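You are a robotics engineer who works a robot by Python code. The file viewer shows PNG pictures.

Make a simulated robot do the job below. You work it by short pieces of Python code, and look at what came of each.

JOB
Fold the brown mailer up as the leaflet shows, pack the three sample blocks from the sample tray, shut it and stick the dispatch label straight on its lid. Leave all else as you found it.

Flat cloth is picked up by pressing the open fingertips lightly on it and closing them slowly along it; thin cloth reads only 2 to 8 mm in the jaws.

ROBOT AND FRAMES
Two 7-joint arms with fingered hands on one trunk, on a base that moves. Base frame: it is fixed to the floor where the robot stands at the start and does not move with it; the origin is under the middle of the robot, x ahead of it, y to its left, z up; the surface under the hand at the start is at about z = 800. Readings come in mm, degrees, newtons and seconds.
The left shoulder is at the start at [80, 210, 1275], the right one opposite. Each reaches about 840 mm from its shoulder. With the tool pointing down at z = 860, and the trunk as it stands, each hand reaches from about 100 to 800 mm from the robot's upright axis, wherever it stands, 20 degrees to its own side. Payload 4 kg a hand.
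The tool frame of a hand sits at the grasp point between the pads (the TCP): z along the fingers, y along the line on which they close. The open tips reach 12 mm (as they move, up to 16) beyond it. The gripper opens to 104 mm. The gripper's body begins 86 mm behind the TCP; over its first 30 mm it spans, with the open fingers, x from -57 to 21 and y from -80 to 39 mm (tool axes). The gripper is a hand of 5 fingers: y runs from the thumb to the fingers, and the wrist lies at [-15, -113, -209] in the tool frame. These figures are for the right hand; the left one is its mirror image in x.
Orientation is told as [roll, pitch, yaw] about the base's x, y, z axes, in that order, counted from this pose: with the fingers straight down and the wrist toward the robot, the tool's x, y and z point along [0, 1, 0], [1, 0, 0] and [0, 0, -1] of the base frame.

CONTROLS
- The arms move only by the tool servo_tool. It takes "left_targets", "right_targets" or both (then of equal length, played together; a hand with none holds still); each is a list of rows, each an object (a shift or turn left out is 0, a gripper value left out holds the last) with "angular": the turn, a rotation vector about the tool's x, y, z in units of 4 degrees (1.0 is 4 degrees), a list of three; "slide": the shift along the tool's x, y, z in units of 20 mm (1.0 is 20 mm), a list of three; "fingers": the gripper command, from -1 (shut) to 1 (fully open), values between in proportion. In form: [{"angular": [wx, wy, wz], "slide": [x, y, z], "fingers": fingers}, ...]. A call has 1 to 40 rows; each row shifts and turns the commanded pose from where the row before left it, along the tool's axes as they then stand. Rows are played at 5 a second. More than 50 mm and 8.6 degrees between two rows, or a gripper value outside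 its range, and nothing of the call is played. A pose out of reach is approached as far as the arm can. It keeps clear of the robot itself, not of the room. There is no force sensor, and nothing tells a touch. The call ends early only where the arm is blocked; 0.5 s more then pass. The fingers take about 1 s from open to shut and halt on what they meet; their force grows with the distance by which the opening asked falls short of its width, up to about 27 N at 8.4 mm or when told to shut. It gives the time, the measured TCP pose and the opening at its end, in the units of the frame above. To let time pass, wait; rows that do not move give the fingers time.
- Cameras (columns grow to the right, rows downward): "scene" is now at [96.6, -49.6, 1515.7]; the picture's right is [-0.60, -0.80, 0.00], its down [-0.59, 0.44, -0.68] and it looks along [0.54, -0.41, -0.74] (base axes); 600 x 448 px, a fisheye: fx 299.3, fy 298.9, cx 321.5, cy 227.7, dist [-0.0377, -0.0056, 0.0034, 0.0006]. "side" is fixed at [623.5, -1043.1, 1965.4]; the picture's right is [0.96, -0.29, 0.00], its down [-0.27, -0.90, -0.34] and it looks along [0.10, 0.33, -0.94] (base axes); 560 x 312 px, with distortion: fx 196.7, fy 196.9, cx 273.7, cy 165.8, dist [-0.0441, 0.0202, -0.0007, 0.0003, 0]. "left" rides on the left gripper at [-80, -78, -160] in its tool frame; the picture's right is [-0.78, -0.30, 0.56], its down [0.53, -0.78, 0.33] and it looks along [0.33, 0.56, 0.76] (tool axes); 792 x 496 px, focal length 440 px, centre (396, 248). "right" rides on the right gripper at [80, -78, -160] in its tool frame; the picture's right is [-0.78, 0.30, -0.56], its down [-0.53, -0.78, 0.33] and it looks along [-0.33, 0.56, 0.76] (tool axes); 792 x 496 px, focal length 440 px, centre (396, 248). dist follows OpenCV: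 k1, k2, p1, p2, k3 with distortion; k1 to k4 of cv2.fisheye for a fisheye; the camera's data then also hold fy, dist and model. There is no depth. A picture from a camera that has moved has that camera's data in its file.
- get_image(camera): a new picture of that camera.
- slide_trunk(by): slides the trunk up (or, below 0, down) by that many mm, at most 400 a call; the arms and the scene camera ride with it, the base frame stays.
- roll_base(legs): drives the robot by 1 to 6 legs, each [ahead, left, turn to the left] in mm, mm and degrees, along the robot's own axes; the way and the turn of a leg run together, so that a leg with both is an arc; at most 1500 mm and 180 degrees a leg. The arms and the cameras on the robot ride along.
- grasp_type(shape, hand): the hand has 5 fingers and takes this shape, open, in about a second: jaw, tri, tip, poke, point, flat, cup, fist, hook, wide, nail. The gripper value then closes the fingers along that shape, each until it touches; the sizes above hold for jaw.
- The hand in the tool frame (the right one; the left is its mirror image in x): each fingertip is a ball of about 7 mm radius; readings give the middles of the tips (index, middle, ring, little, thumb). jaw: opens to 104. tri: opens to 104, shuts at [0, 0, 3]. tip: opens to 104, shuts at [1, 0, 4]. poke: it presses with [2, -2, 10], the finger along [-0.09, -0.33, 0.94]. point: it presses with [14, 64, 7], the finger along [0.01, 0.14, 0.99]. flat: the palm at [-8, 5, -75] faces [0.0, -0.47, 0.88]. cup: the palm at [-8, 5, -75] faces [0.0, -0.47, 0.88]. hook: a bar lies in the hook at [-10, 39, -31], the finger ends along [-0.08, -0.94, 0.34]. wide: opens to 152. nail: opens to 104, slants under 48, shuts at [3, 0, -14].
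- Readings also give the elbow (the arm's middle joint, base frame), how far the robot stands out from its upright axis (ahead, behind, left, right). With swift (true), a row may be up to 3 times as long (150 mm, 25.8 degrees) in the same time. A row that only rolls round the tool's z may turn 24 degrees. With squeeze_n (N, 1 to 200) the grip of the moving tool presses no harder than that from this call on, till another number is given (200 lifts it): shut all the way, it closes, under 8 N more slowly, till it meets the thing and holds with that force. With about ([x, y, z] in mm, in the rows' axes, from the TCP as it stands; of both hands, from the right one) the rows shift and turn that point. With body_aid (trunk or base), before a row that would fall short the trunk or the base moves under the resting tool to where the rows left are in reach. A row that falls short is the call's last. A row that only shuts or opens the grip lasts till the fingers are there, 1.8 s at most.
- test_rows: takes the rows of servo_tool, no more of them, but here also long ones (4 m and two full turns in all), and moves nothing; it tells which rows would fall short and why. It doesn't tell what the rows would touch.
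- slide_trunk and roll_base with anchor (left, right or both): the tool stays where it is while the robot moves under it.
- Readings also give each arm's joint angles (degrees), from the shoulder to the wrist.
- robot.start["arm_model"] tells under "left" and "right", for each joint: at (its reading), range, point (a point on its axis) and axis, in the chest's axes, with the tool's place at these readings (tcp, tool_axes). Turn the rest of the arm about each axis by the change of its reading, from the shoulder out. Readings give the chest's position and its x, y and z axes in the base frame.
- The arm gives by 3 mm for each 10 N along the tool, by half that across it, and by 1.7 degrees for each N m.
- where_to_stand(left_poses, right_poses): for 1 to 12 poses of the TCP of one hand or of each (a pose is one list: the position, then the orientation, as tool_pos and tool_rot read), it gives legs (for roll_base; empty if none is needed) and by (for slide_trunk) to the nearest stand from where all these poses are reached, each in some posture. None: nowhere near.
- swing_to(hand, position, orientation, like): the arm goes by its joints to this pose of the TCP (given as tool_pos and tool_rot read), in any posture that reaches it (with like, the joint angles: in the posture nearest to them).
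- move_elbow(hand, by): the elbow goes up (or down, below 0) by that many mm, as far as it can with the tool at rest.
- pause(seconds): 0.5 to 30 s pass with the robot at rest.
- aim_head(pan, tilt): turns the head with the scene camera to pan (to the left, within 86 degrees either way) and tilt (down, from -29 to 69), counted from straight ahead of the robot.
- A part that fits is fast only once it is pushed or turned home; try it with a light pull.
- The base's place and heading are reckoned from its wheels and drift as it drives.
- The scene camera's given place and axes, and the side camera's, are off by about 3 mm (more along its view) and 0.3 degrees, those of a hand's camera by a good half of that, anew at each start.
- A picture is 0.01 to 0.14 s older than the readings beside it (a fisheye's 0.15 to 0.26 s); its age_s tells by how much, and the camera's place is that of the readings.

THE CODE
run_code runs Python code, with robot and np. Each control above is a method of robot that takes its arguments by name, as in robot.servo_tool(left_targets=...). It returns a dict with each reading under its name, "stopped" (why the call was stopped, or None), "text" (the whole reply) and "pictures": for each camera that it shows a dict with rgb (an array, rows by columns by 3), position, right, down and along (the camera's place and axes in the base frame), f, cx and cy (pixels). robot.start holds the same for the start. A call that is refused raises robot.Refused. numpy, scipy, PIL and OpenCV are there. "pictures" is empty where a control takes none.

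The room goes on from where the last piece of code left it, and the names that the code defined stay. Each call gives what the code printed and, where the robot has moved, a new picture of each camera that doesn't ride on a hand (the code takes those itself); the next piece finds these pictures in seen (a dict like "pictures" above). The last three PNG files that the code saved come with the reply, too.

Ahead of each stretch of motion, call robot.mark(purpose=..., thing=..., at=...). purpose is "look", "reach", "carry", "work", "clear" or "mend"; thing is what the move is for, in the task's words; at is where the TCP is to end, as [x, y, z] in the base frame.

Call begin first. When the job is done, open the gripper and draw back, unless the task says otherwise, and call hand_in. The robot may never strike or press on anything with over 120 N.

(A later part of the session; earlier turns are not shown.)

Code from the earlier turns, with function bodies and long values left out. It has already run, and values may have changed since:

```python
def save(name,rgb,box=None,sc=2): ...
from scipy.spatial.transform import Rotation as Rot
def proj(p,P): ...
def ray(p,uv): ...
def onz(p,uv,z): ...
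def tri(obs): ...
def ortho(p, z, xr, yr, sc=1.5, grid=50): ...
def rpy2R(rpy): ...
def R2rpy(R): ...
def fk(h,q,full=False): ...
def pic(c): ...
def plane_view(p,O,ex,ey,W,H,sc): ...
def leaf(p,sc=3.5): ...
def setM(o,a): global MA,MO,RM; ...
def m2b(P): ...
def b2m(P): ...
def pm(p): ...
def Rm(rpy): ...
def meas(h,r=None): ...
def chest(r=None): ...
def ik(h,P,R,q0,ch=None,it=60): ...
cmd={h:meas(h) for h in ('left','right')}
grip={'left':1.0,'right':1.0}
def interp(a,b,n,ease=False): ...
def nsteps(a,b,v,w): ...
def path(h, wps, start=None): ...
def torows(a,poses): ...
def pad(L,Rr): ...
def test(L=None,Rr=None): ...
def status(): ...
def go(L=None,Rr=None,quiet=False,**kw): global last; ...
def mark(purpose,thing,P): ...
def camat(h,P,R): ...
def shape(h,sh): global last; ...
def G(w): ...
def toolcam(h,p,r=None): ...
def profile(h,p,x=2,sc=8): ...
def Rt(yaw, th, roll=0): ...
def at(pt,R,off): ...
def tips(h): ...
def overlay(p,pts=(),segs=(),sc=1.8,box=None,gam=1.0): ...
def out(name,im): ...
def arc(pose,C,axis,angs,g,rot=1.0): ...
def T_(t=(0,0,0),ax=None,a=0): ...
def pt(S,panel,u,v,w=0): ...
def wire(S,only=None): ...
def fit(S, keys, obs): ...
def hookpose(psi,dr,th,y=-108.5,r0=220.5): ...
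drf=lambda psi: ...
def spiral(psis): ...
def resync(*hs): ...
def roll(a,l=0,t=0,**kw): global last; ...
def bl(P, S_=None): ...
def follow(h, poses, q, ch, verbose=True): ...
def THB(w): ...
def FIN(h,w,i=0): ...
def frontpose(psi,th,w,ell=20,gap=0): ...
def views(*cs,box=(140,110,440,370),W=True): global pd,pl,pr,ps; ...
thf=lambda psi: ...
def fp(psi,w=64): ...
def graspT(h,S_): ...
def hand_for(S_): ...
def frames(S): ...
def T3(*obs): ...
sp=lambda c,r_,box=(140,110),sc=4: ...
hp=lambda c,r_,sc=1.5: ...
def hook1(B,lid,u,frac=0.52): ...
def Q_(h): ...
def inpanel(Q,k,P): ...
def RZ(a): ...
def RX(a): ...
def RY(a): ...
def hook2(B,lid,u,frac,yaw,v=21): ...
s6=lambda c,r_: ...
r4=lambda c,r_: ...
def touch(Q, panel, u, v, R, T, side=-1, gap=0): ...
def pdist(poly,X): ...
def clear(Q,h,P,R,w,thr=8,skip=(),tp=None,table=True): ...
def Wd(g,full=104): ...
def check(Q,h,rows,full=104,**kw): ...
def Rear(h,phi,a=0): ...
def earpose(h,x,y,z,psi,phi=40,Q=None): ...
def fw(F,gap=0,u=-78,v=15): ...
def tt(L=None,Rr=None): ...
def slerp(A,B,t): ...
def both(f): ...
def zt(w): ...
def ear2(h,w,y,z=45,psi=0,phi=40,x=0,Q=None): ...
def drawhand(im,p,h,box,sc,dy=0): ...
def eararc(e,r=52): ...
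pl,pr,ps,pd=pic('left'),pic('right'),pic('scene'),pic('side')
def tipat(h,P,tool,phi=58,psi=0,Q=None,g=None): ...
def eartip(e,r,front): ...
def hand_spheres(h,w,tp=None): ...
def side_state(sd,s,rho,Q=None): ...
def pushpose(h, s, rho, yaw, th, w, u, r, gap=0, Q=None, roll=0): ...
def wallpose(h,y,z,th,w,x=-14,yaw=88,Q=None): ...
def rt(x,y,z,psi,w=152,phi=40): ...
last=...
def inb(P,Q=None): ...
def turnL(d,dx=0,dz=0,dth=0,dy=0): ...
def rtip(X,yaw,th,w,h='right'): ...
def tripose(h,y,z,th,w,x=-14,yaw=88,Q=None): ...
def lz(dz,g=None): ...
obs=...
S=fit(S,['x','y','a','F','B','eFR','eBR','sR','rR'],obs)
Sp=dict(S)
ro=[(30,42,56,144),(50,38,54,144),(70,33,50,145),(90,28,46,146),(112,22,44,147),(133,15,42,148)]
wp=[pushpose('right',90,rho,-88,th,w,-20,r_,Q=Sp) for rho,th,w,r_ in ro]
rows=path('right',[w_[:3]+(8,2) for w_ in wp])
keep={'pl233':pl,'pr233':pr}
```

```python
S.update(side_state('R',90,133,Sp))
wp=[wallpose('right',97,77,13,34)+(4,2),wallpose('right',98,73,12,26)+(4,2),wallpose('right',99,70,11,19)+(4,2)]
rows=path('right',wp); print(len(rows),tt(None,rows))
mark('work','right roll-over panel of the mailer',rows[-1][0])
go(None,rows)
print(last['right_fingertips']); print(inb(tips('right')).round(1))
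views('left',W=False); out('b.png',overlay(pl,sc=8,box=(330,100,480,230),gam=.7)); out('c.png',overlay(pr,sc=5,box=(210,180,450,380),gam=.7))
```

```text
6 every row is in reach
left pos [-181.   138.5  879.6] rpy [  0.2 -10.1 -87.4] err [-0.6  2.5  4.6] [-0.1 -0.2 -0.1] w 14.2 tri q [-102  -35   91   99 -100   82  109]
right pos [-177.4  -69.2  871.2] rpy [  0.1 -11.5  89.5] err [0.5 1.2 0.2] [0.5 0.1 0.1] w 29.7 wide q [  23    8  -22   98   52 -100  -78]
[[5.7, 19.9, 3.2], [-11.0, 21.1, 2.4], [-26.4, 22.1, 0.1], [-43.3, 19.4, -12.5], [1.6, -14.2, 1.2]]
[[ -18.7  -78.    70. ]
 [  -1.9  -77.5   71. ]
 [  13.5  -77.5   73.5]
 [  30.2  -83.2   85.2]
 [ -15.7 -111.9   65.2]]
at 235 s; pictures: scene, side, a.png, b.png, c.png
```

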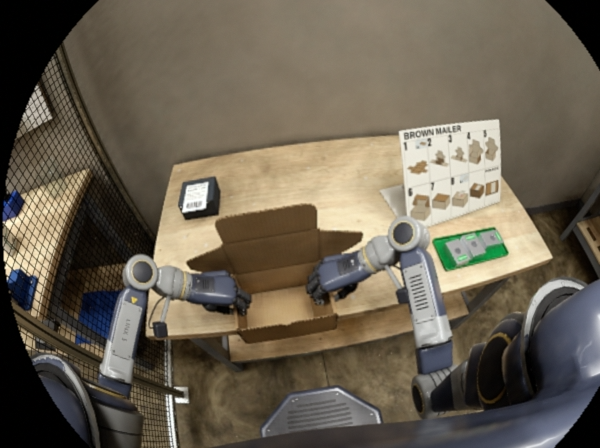

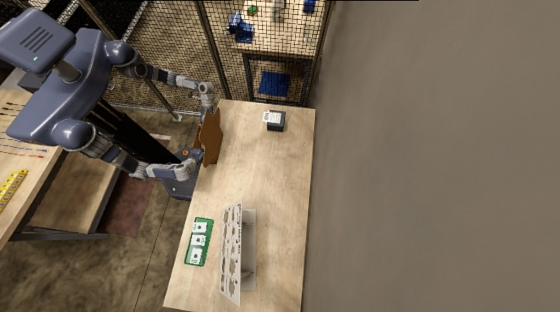

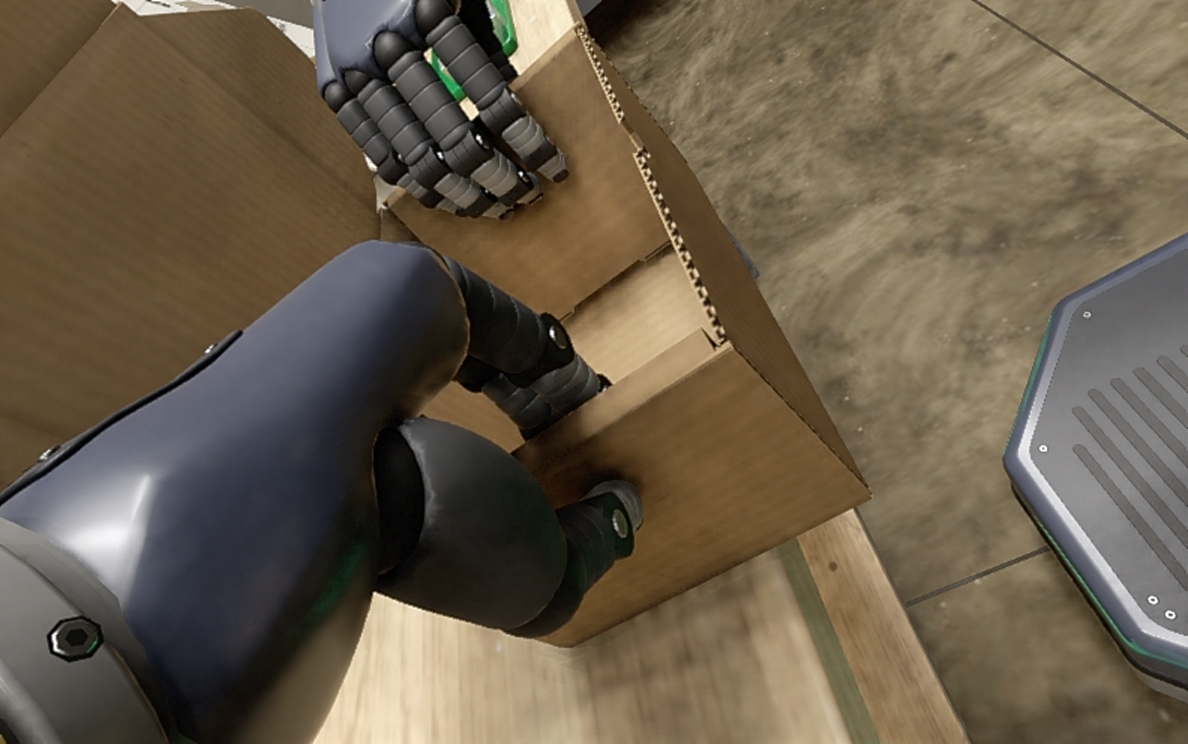

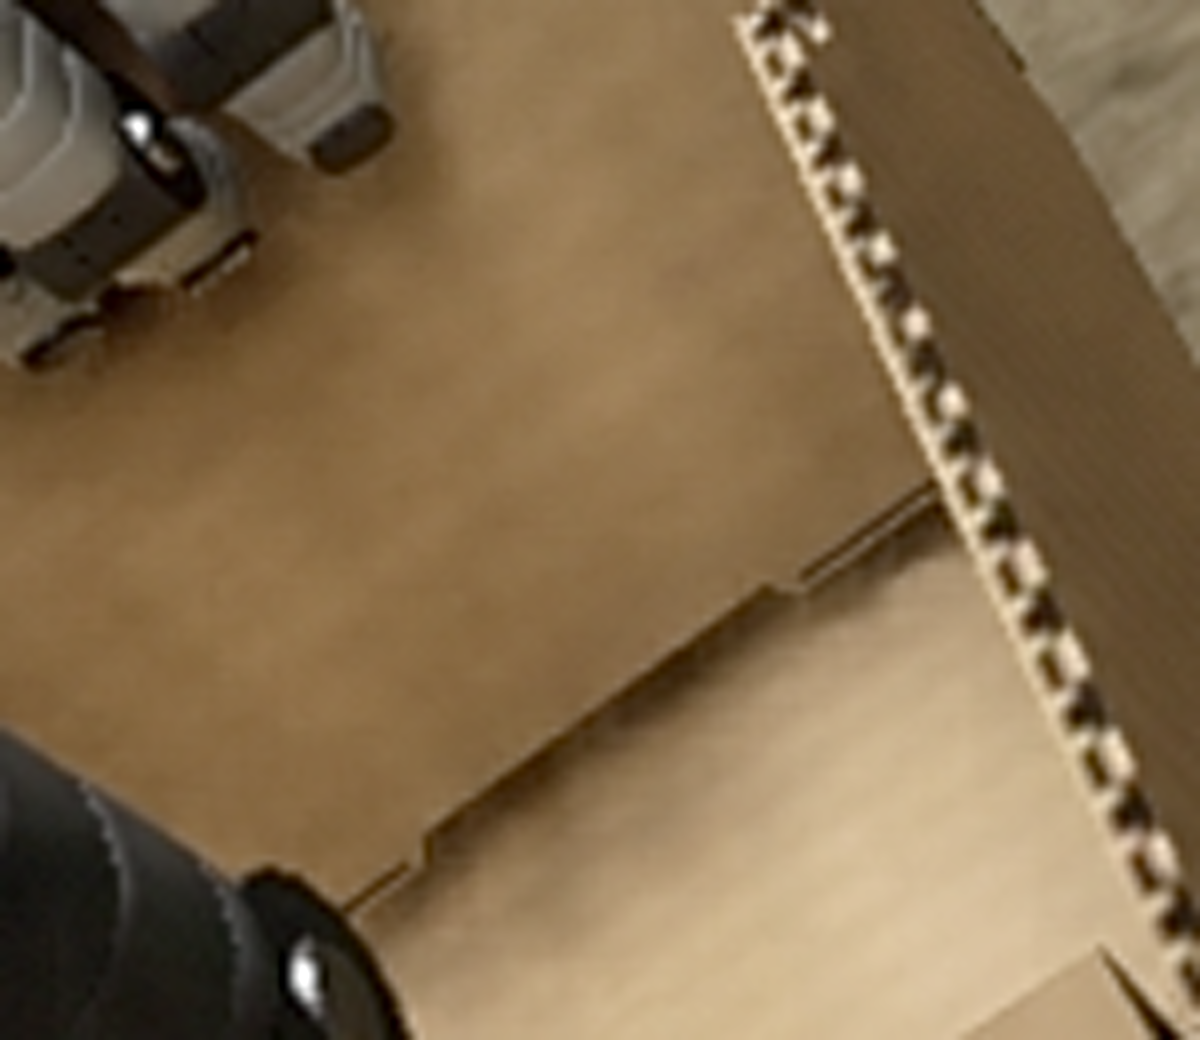

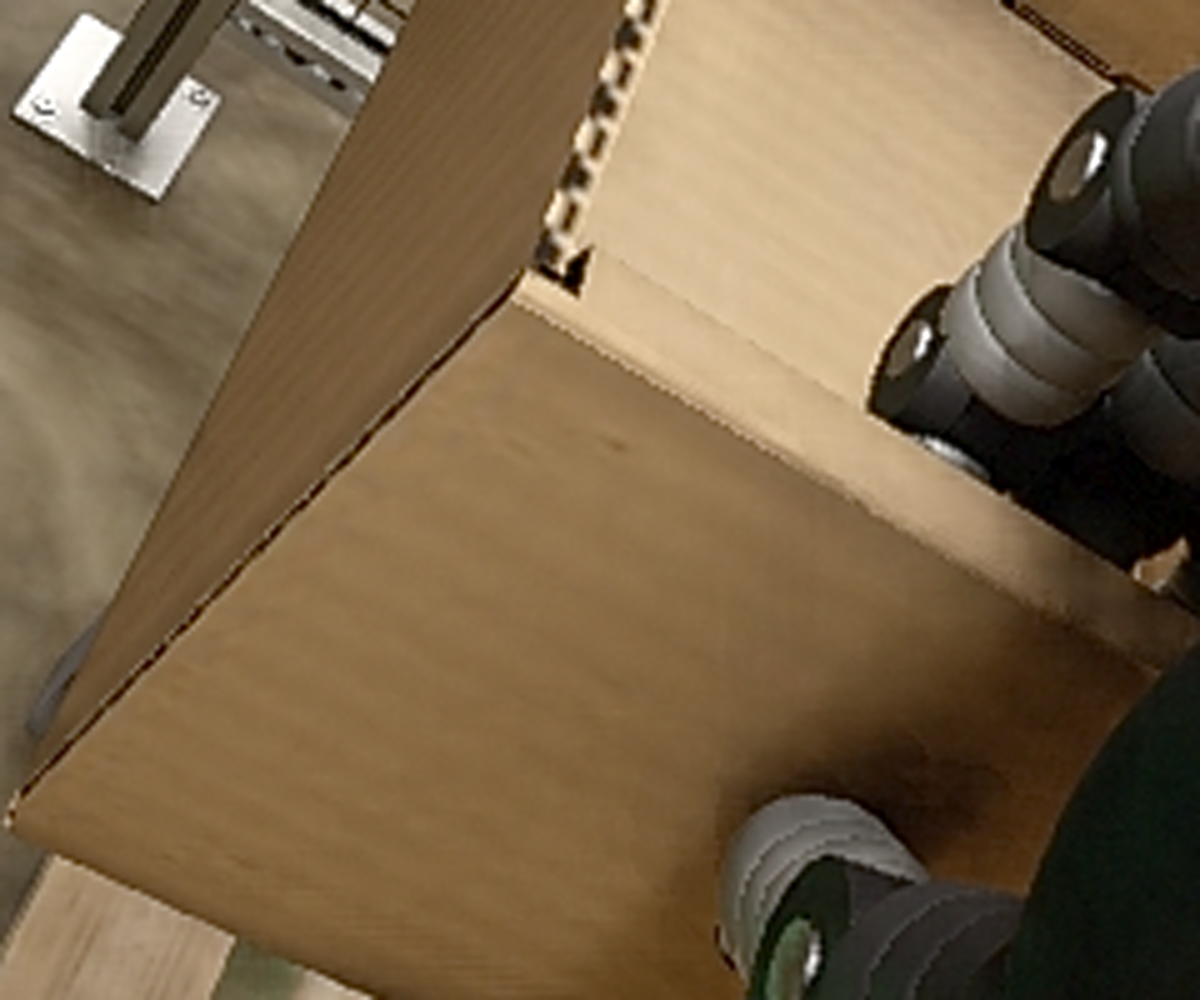

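```python
zp=lambda c,r_,box,sc:(box[0]+(c+.5)/sc-.5,box[1]+(r_+.5)/sc-.5)
S.update(tR=88,rR=67)
_=fit(S,['rR','x'],[(pl,'rR',(-20,-101.5),zp(768,587,(330,100),8)),(pl,'rR',(20,-101.5),zp(428,835,(330,100),8))])
print(inb(pt(_,'rR',0,-104.5),_).round(1))
wp=[wallpose('right',101,70,10,13)+(4,2),wallpose('right',103,71,10,7)+(4,2),wallpose('right',105,71.5,10,0)+(4,2)]
rows=path('right',wp); rows+=[rows[-1]]*2
mark('work','right roll-over panel of the mailer',rows[-1][0])
go(None,rows)
print(last['right_fingertips']); print(inb(tips('right')).round(1))
views('left',W=False); out('b.png',overlay(pl,sc=12,box=(350,125,450,215),gam=.6)); out('c.png',overlay(pr,sc=5,box=(210,180,450,380),gam=.7))
```

```text
{'rR': 58.4, 'x': -172.5} res [-0.3  1.2  1.1 -0.1]
[[  0.  -44.2  17.1]]
left pos [-180.9  138.1  879.5] rpy [  0.1 -10.3 -87.4] err [-0.4  2.2  4.5] [-0.3 -0.1 -0.2] w 13.6 tri q [-102  -35   91   99 -100   82  109]
right pos [-179.7  -74.1  872.1] rpy [  0.  -10.6  90. ] err [-2.   2.3 -0.4] [ 0.6 -0.   0.6] w 16.4 wide q [  23    8  -22   99   52 -101  -78]
[[5.6, 16.3, 4.2], [-12.0, 17.0, 4.5], [-28.1, 18.1, -0.1], [-43.6, 17.4, -12.3], [-0.7, -11.2, 2.0]]
[[ -21.3  -86.2   69. ]
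 [  -3.7  -85.9   68.8]
 [  12.4  -86.1   73.5]
 [  27.8  -89.4   85.4]
 [ -15.7 -113.8   66.1]]
at 237 s; pictures: scene, side, a.png, b.png, c.png
```

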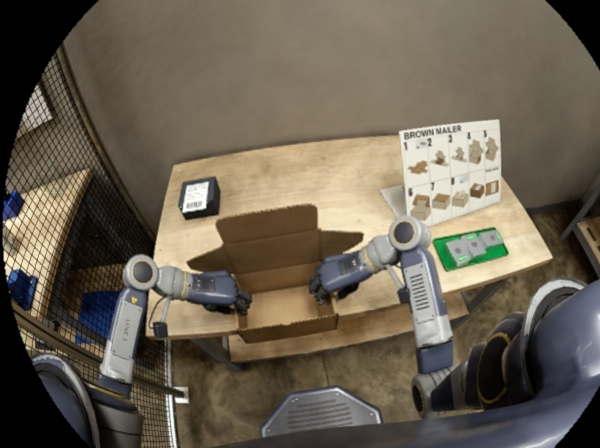

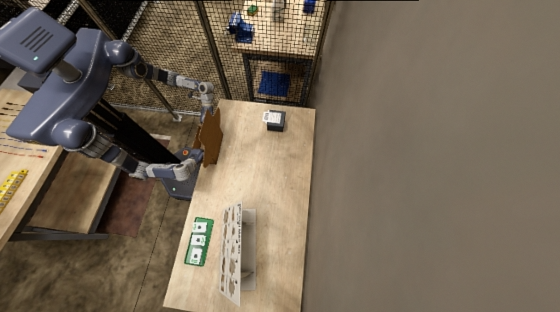

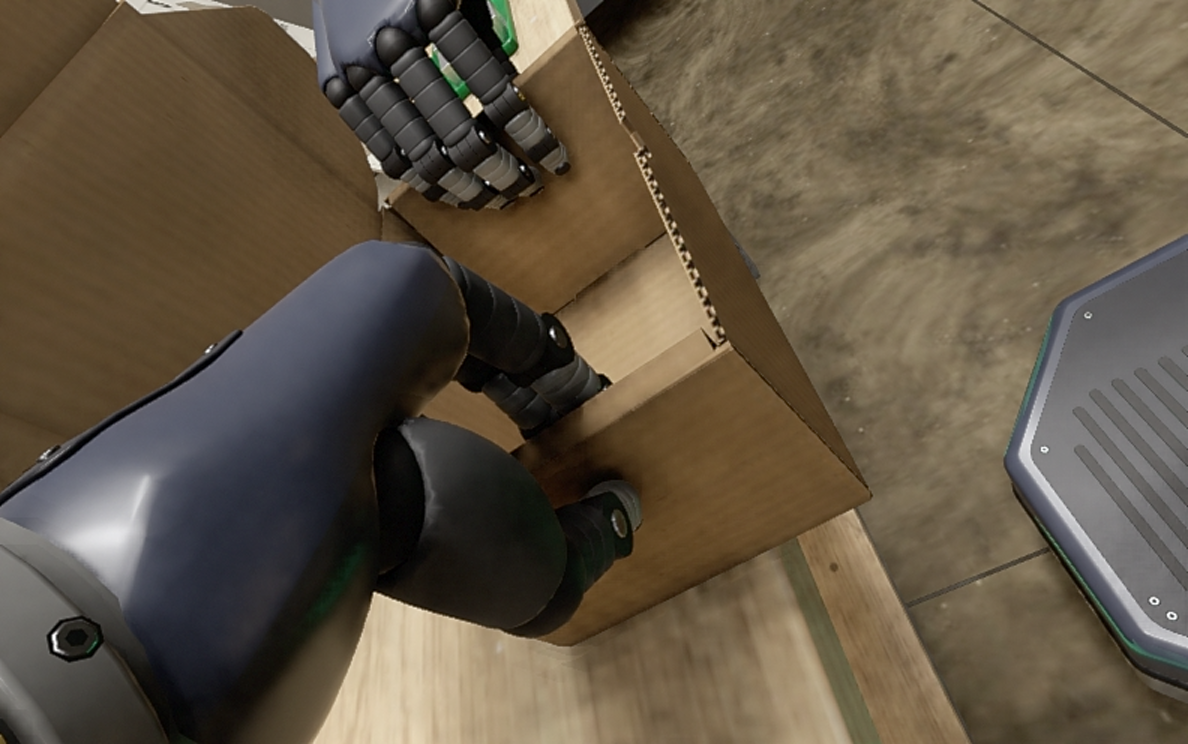

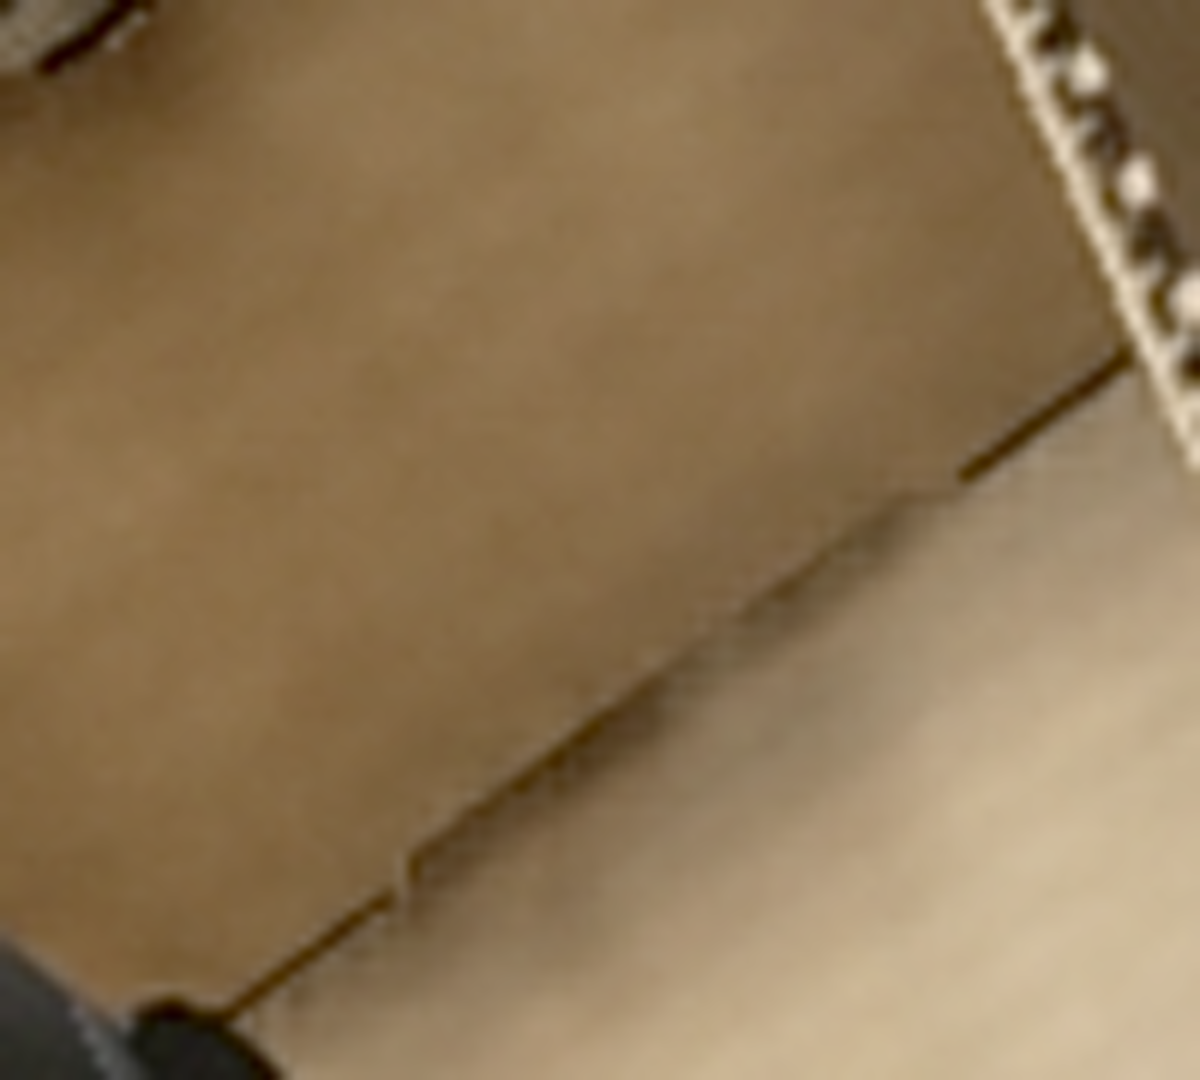

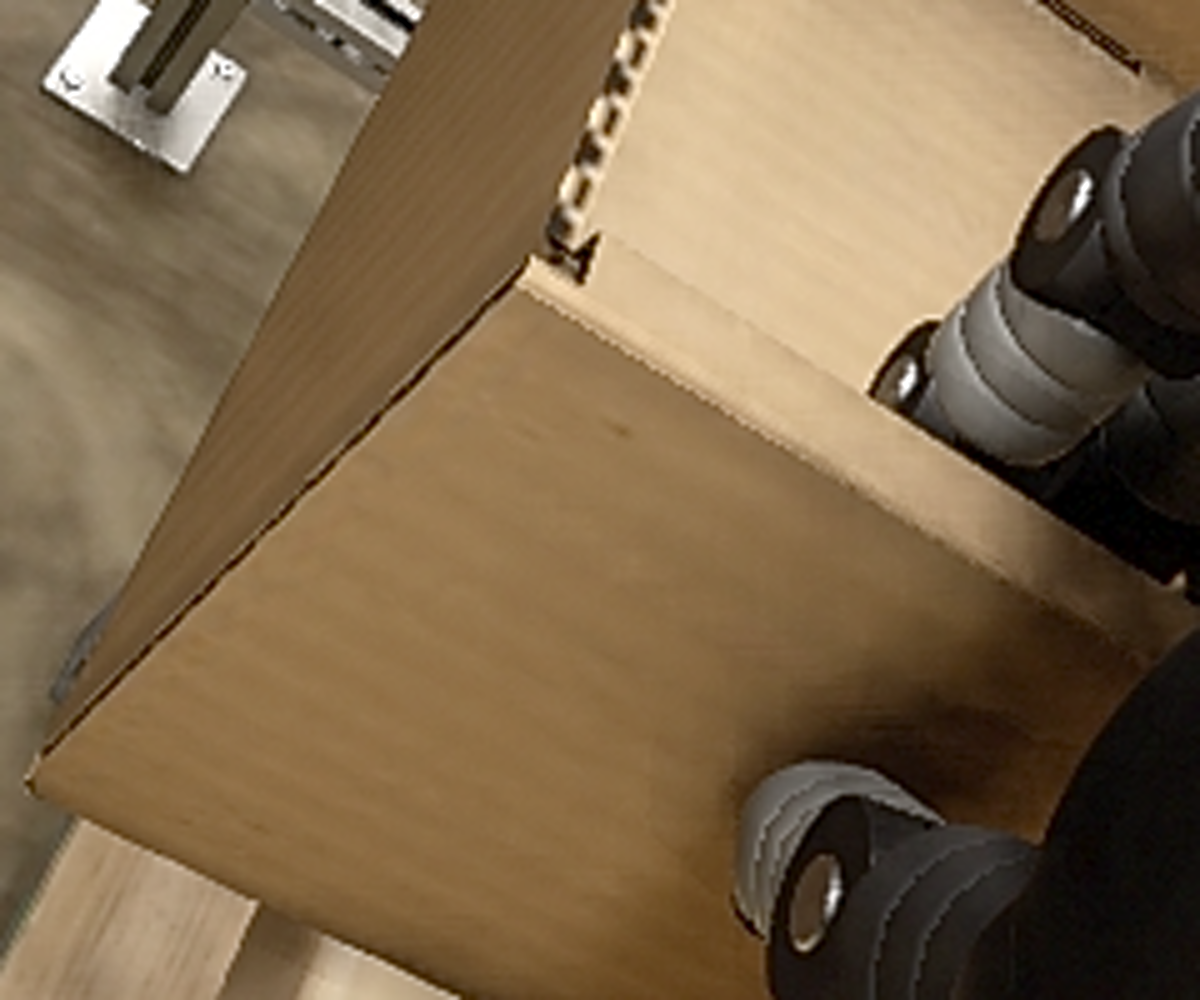

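```python
keep['pl237']=pl; keep['pr237']=pr
for c_ in [(960,482),(393,901),(1128,358),(228,1020)]:
    print(inb(onz(pm(pl),zp(*c_,(350,125),12),803.5)).round(1))
# slots in an earlier picture of the same camera pose
p_=keep['pl233']
print(meas('left')[0])
obs=[(pl,'sL',(-68.3,104),hp(729,346)),(pl,'sL',(-68.3,0),hp(871,496)),(pl,'F',(-102.5,-105),hp(580,25)),(pl,'B',(102.5,-105),hp(384,207)),
(pr,'sR',(-68.3,0),zp(28,785,(210,180),5)),(pr,'sR',(-68.3,-104),zp(525,268,(210,180),5))]
S.update(tR=90,rR=77)
S2=fit(S,['x','y','a','F','B','sR'],obs)
out('a.png',overlay(pr,segs=wire(S2),sc=1.5,gam=.7)); out('b.png',overlay(pl,segs=wire(S2),sc=4,box=(240,0,520,260),gam=.7))
```

```text
[[-26.1 -76.5   1.5]]
[[ 24.6 -75.9   1.5]]
[[-40.2 -76.6   1.5]]
[[ 40.2 -76.    1.5]]
[-180.86417735  138.11319742  879.5       ]
{'x': -166.3, 'y': 29.8, 'a': 1.6, 'F': 89.3, 'B': 89.8, 'sR': 89.7} res [-0.6  0.3  1.5  1.   1.   1.1 -0.  -0.  -2.3  1.   1.1  0.4]
at 237 s; pictures: a.png, b.png
```

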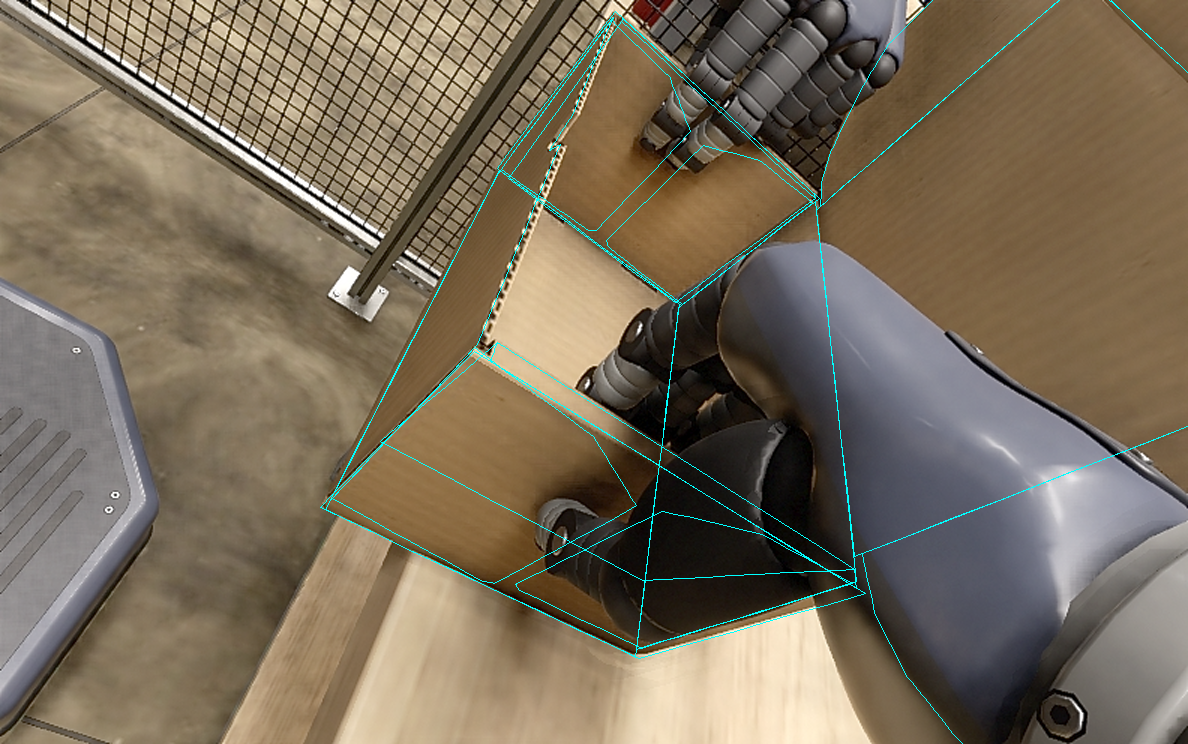

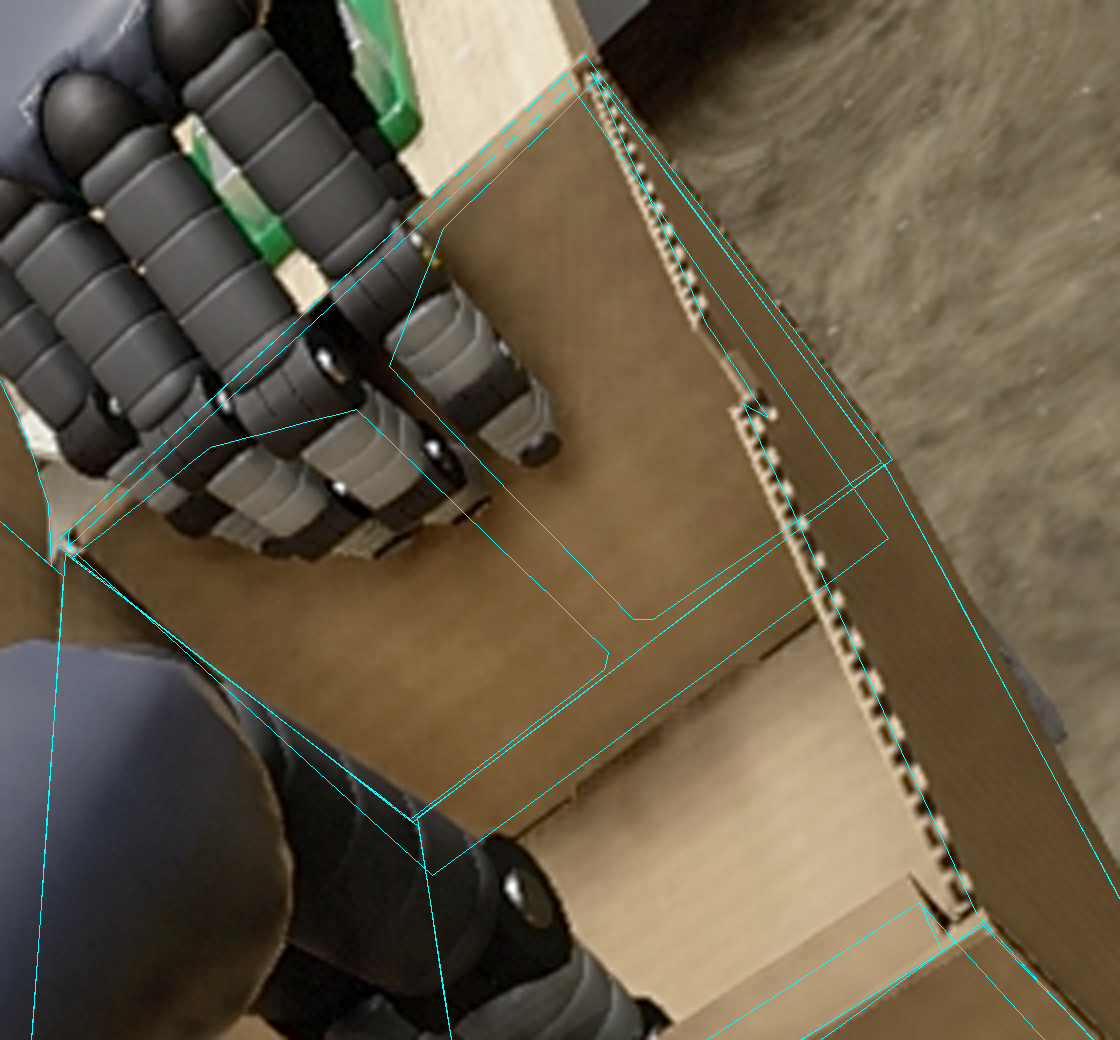

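```python
S.update({k:S2[k] for k in ('x','y','a','F','B','sR')})
Pr0,Rr0=cmd['right']
def rock(h,P0_,R0_,dth,piv_tool=(0,-5,2),dz=0,dy=0,g=None):
    R=R0_@Rot.from_euler('x',-dth,degrees=True).as_matrix(); c=P0_+R0_@np.array(piv_tool,float)
    return (c-R@np.array(piv_tool,float)+[0,dy,dz],R,grip[h] if g is None else g)
rows=[rock('right',Pr0,Rr0,d) for d in (2,4,6,7,7)]
mark('work','right roll-over panel of the mailer',rows[-1][0])
go(None,rows)
print(last['right_fingertips']); print(inb(tips('right')).round(1))
views('left',W=False); out('b.png',overlay(pl,sc=12,box=(350,125,450,215),gam=.6)); out('c.png',overlay(pr,sc=5,box=(210,180,450,380),gam=.7))
```

```text
left pos [-181.1  137.8  881.8] rpy [  0.2 -10.2 -87.4] err [-0.6  1.9  6.8] [-0.2 -0.2 -0.1] w 12.7 tri q [-102  -35   91   99 -100   82  109]
right pos [-178.5  -77.2  872. ] rpy [  0.2 -16.7  89.9] err [-0.7 -0.4 -1. ] [-0.3  0.2  0.5] w 15.7 wide q [  25    7  -19   96   58 -101  -82]
[[8.8, 15.7, 3.3], [-10.5, 17.4, 3.9], [-28.1, 18.1, -0.1], [-42.2, 17.8, -11.8], [0.2, -11.4, 2.0]]
[[ -23.5  -90.3   71.4]
 [  -4.1  -89.1   71.2]
 [  13.5  -90.1   75.2]
 [  27.5  -94.1   86.3]
 [ -15.6 -116.9   64.8]]
at 238 s; pictures: scene, side, a.png, b.png, c.png
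```

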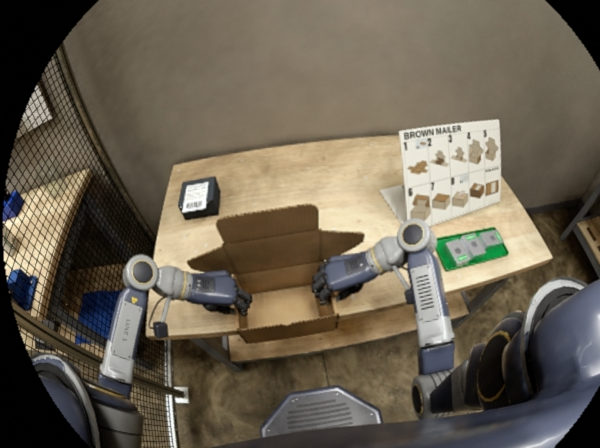

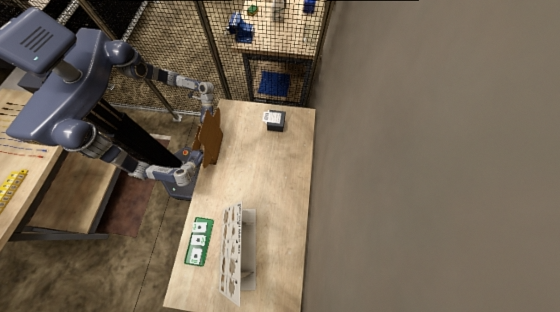

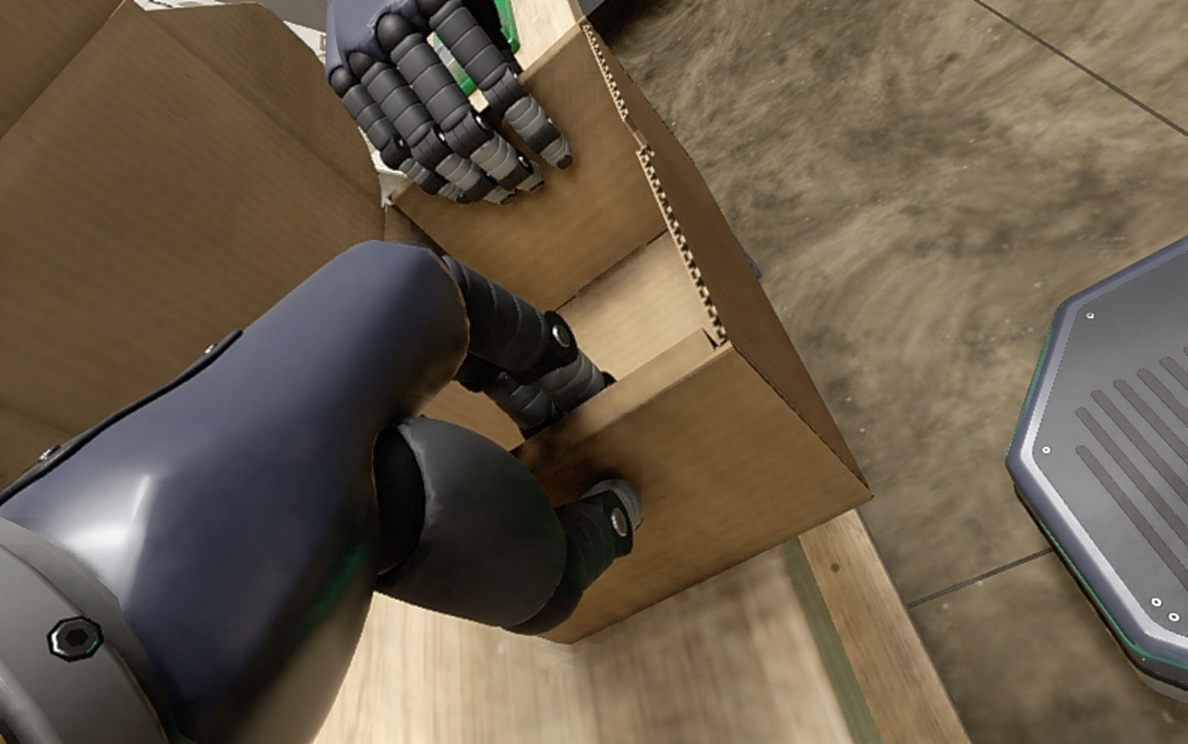

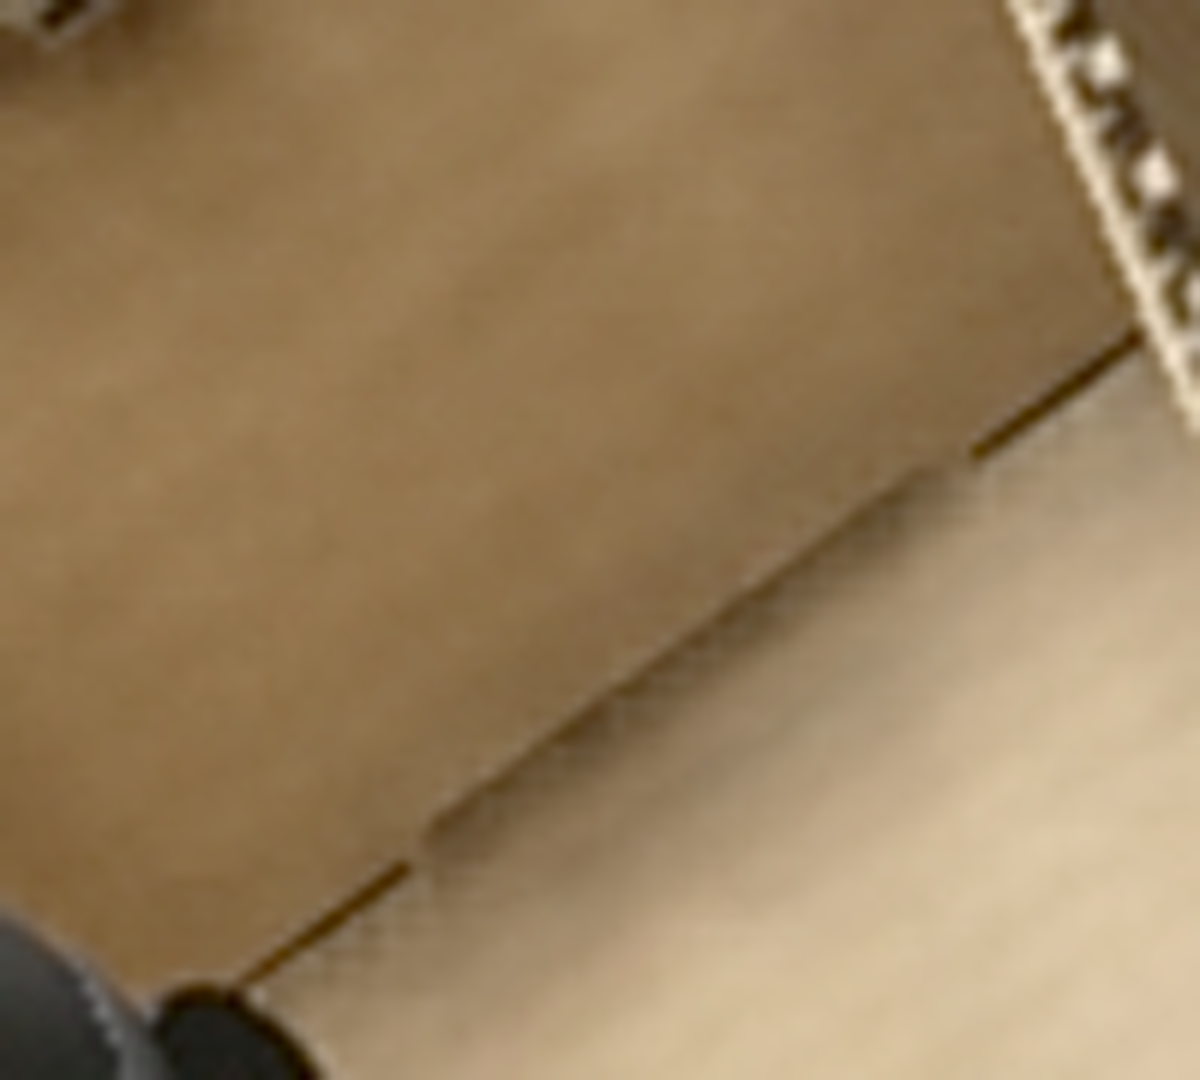

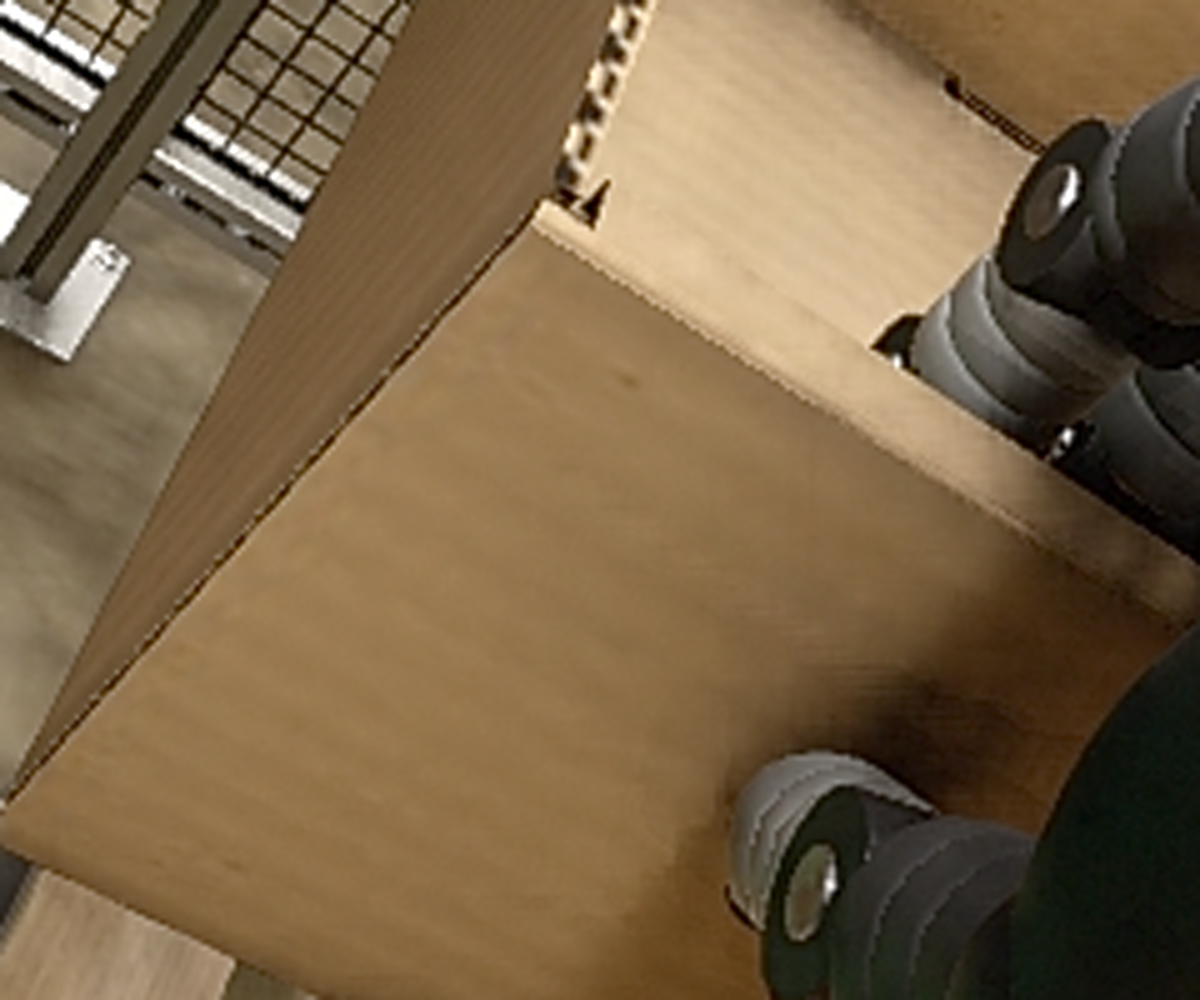

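```python
print(last['chest position'], last['left_fingertips'])
keep['pr238']=pr
out('a.png',overlay(pr,sc=1.5,gam=.7)); out('b.png',overlay(pr,sc=12,box=(340,140,440,220),gam=.6))
```

```text
[17.9, -259.8, 1255.2] [[-7.2, 11.7, 3.3], [8.8, 11.8, 1.5], [25.6, -4.1, -66.3], [36.7, -6.8, -71.0], [-0.4, -6.2, 0.9]]
at 238 s; pictures: a.png, b.png
```

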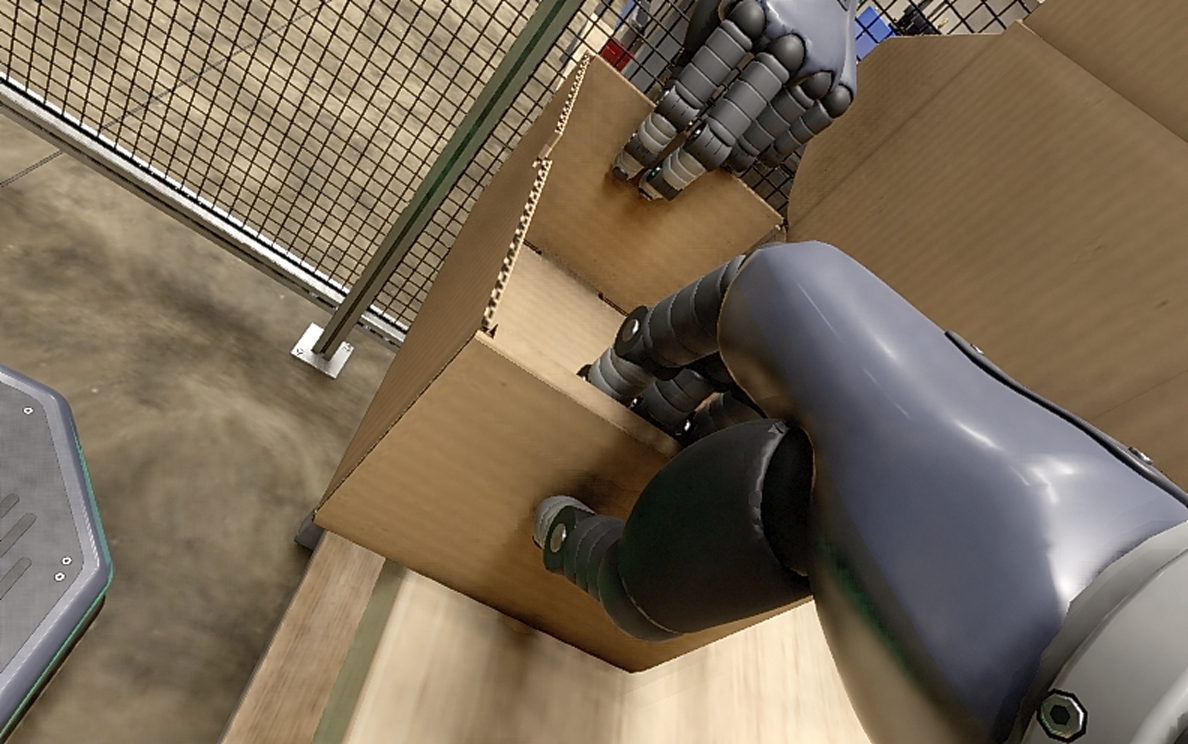

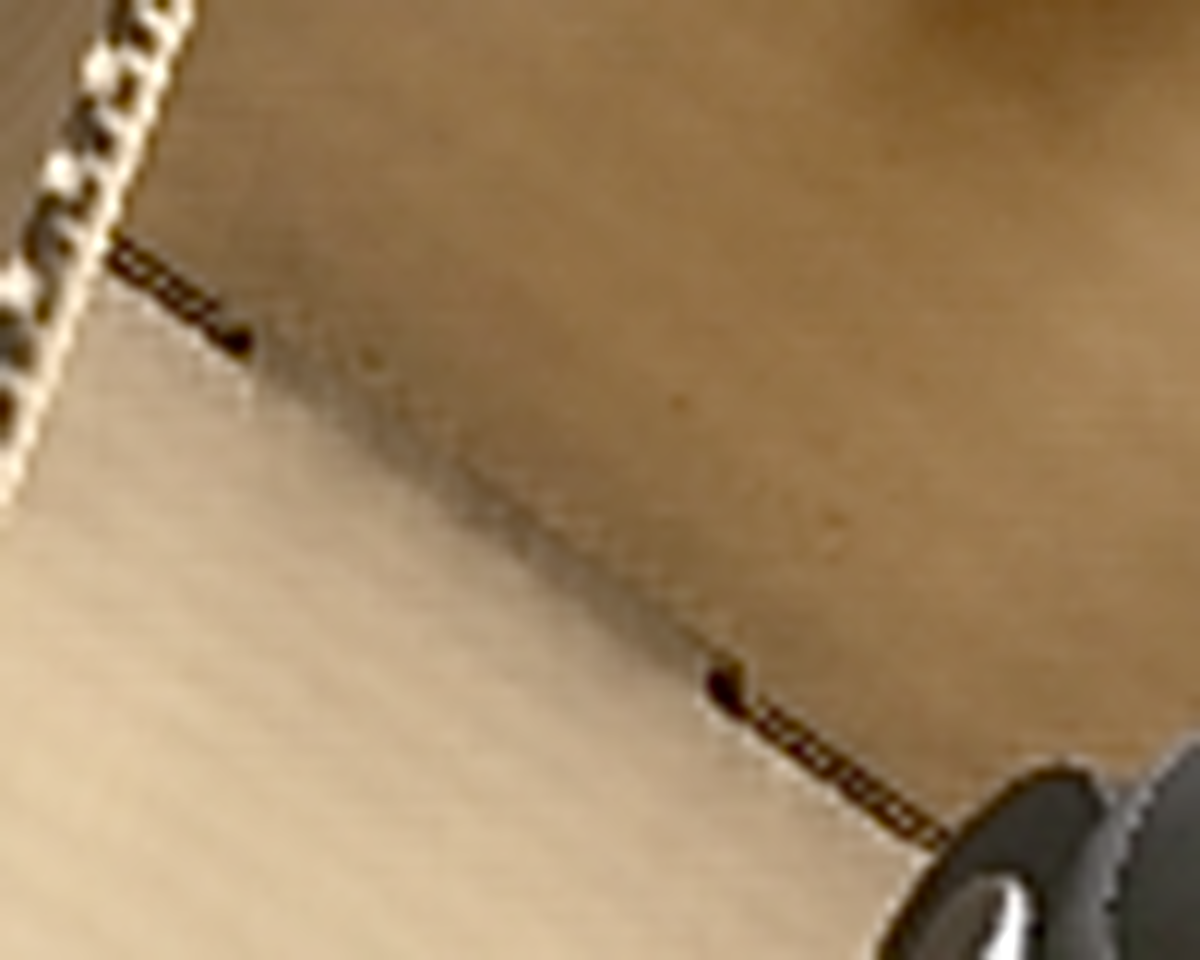

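```python
rows=[lz(-14),lz(-17),lz(-20),lz(-22),lz(-22),lz(-22)]
mark('work','left roll-over panel of the mailer',rows[-1][0])
go(rows,None,squeeze_n=6)
print(last['left_fingertips'])
views('left',W=False); out('a.png',overlay(pr,sc=6,box=(360,0,560,160),gam=.7)); out('b.png',overlay(pr,sc=12,box=(340,140,440,220),gam=.6)); out('c.png',overlay(pl,sc=4,box=(330,130,620,420),gam=.6))
```

```text
left pos [-181.1  136.2  874.7] rpy [  1.  -10.6 -87.7] err [-0.7  0.3  9.7] [-0.6 -1.  -0.3] w 14.8 tri q [-101  -33   90   99 -102   81  107]
right pos [-177.9  -76.8  871.8] rpy [  0.1 -16.9  90. ] err [-0.1 -0.  -1.2] [-0.1  0.1  0.6] w 15.5 wide q [  25    7  -19   96   58 -101  -82]
[[-7.2, 11.7, 3.3], [8.6, 13.0, 2.9], [25.6, -4.1, -66.3], [36.7, -6.8, -71.0], [0.0, -8.9, 1.4]]
at 240 s; pictures: scene, side, a.png, b.png, c.png
```

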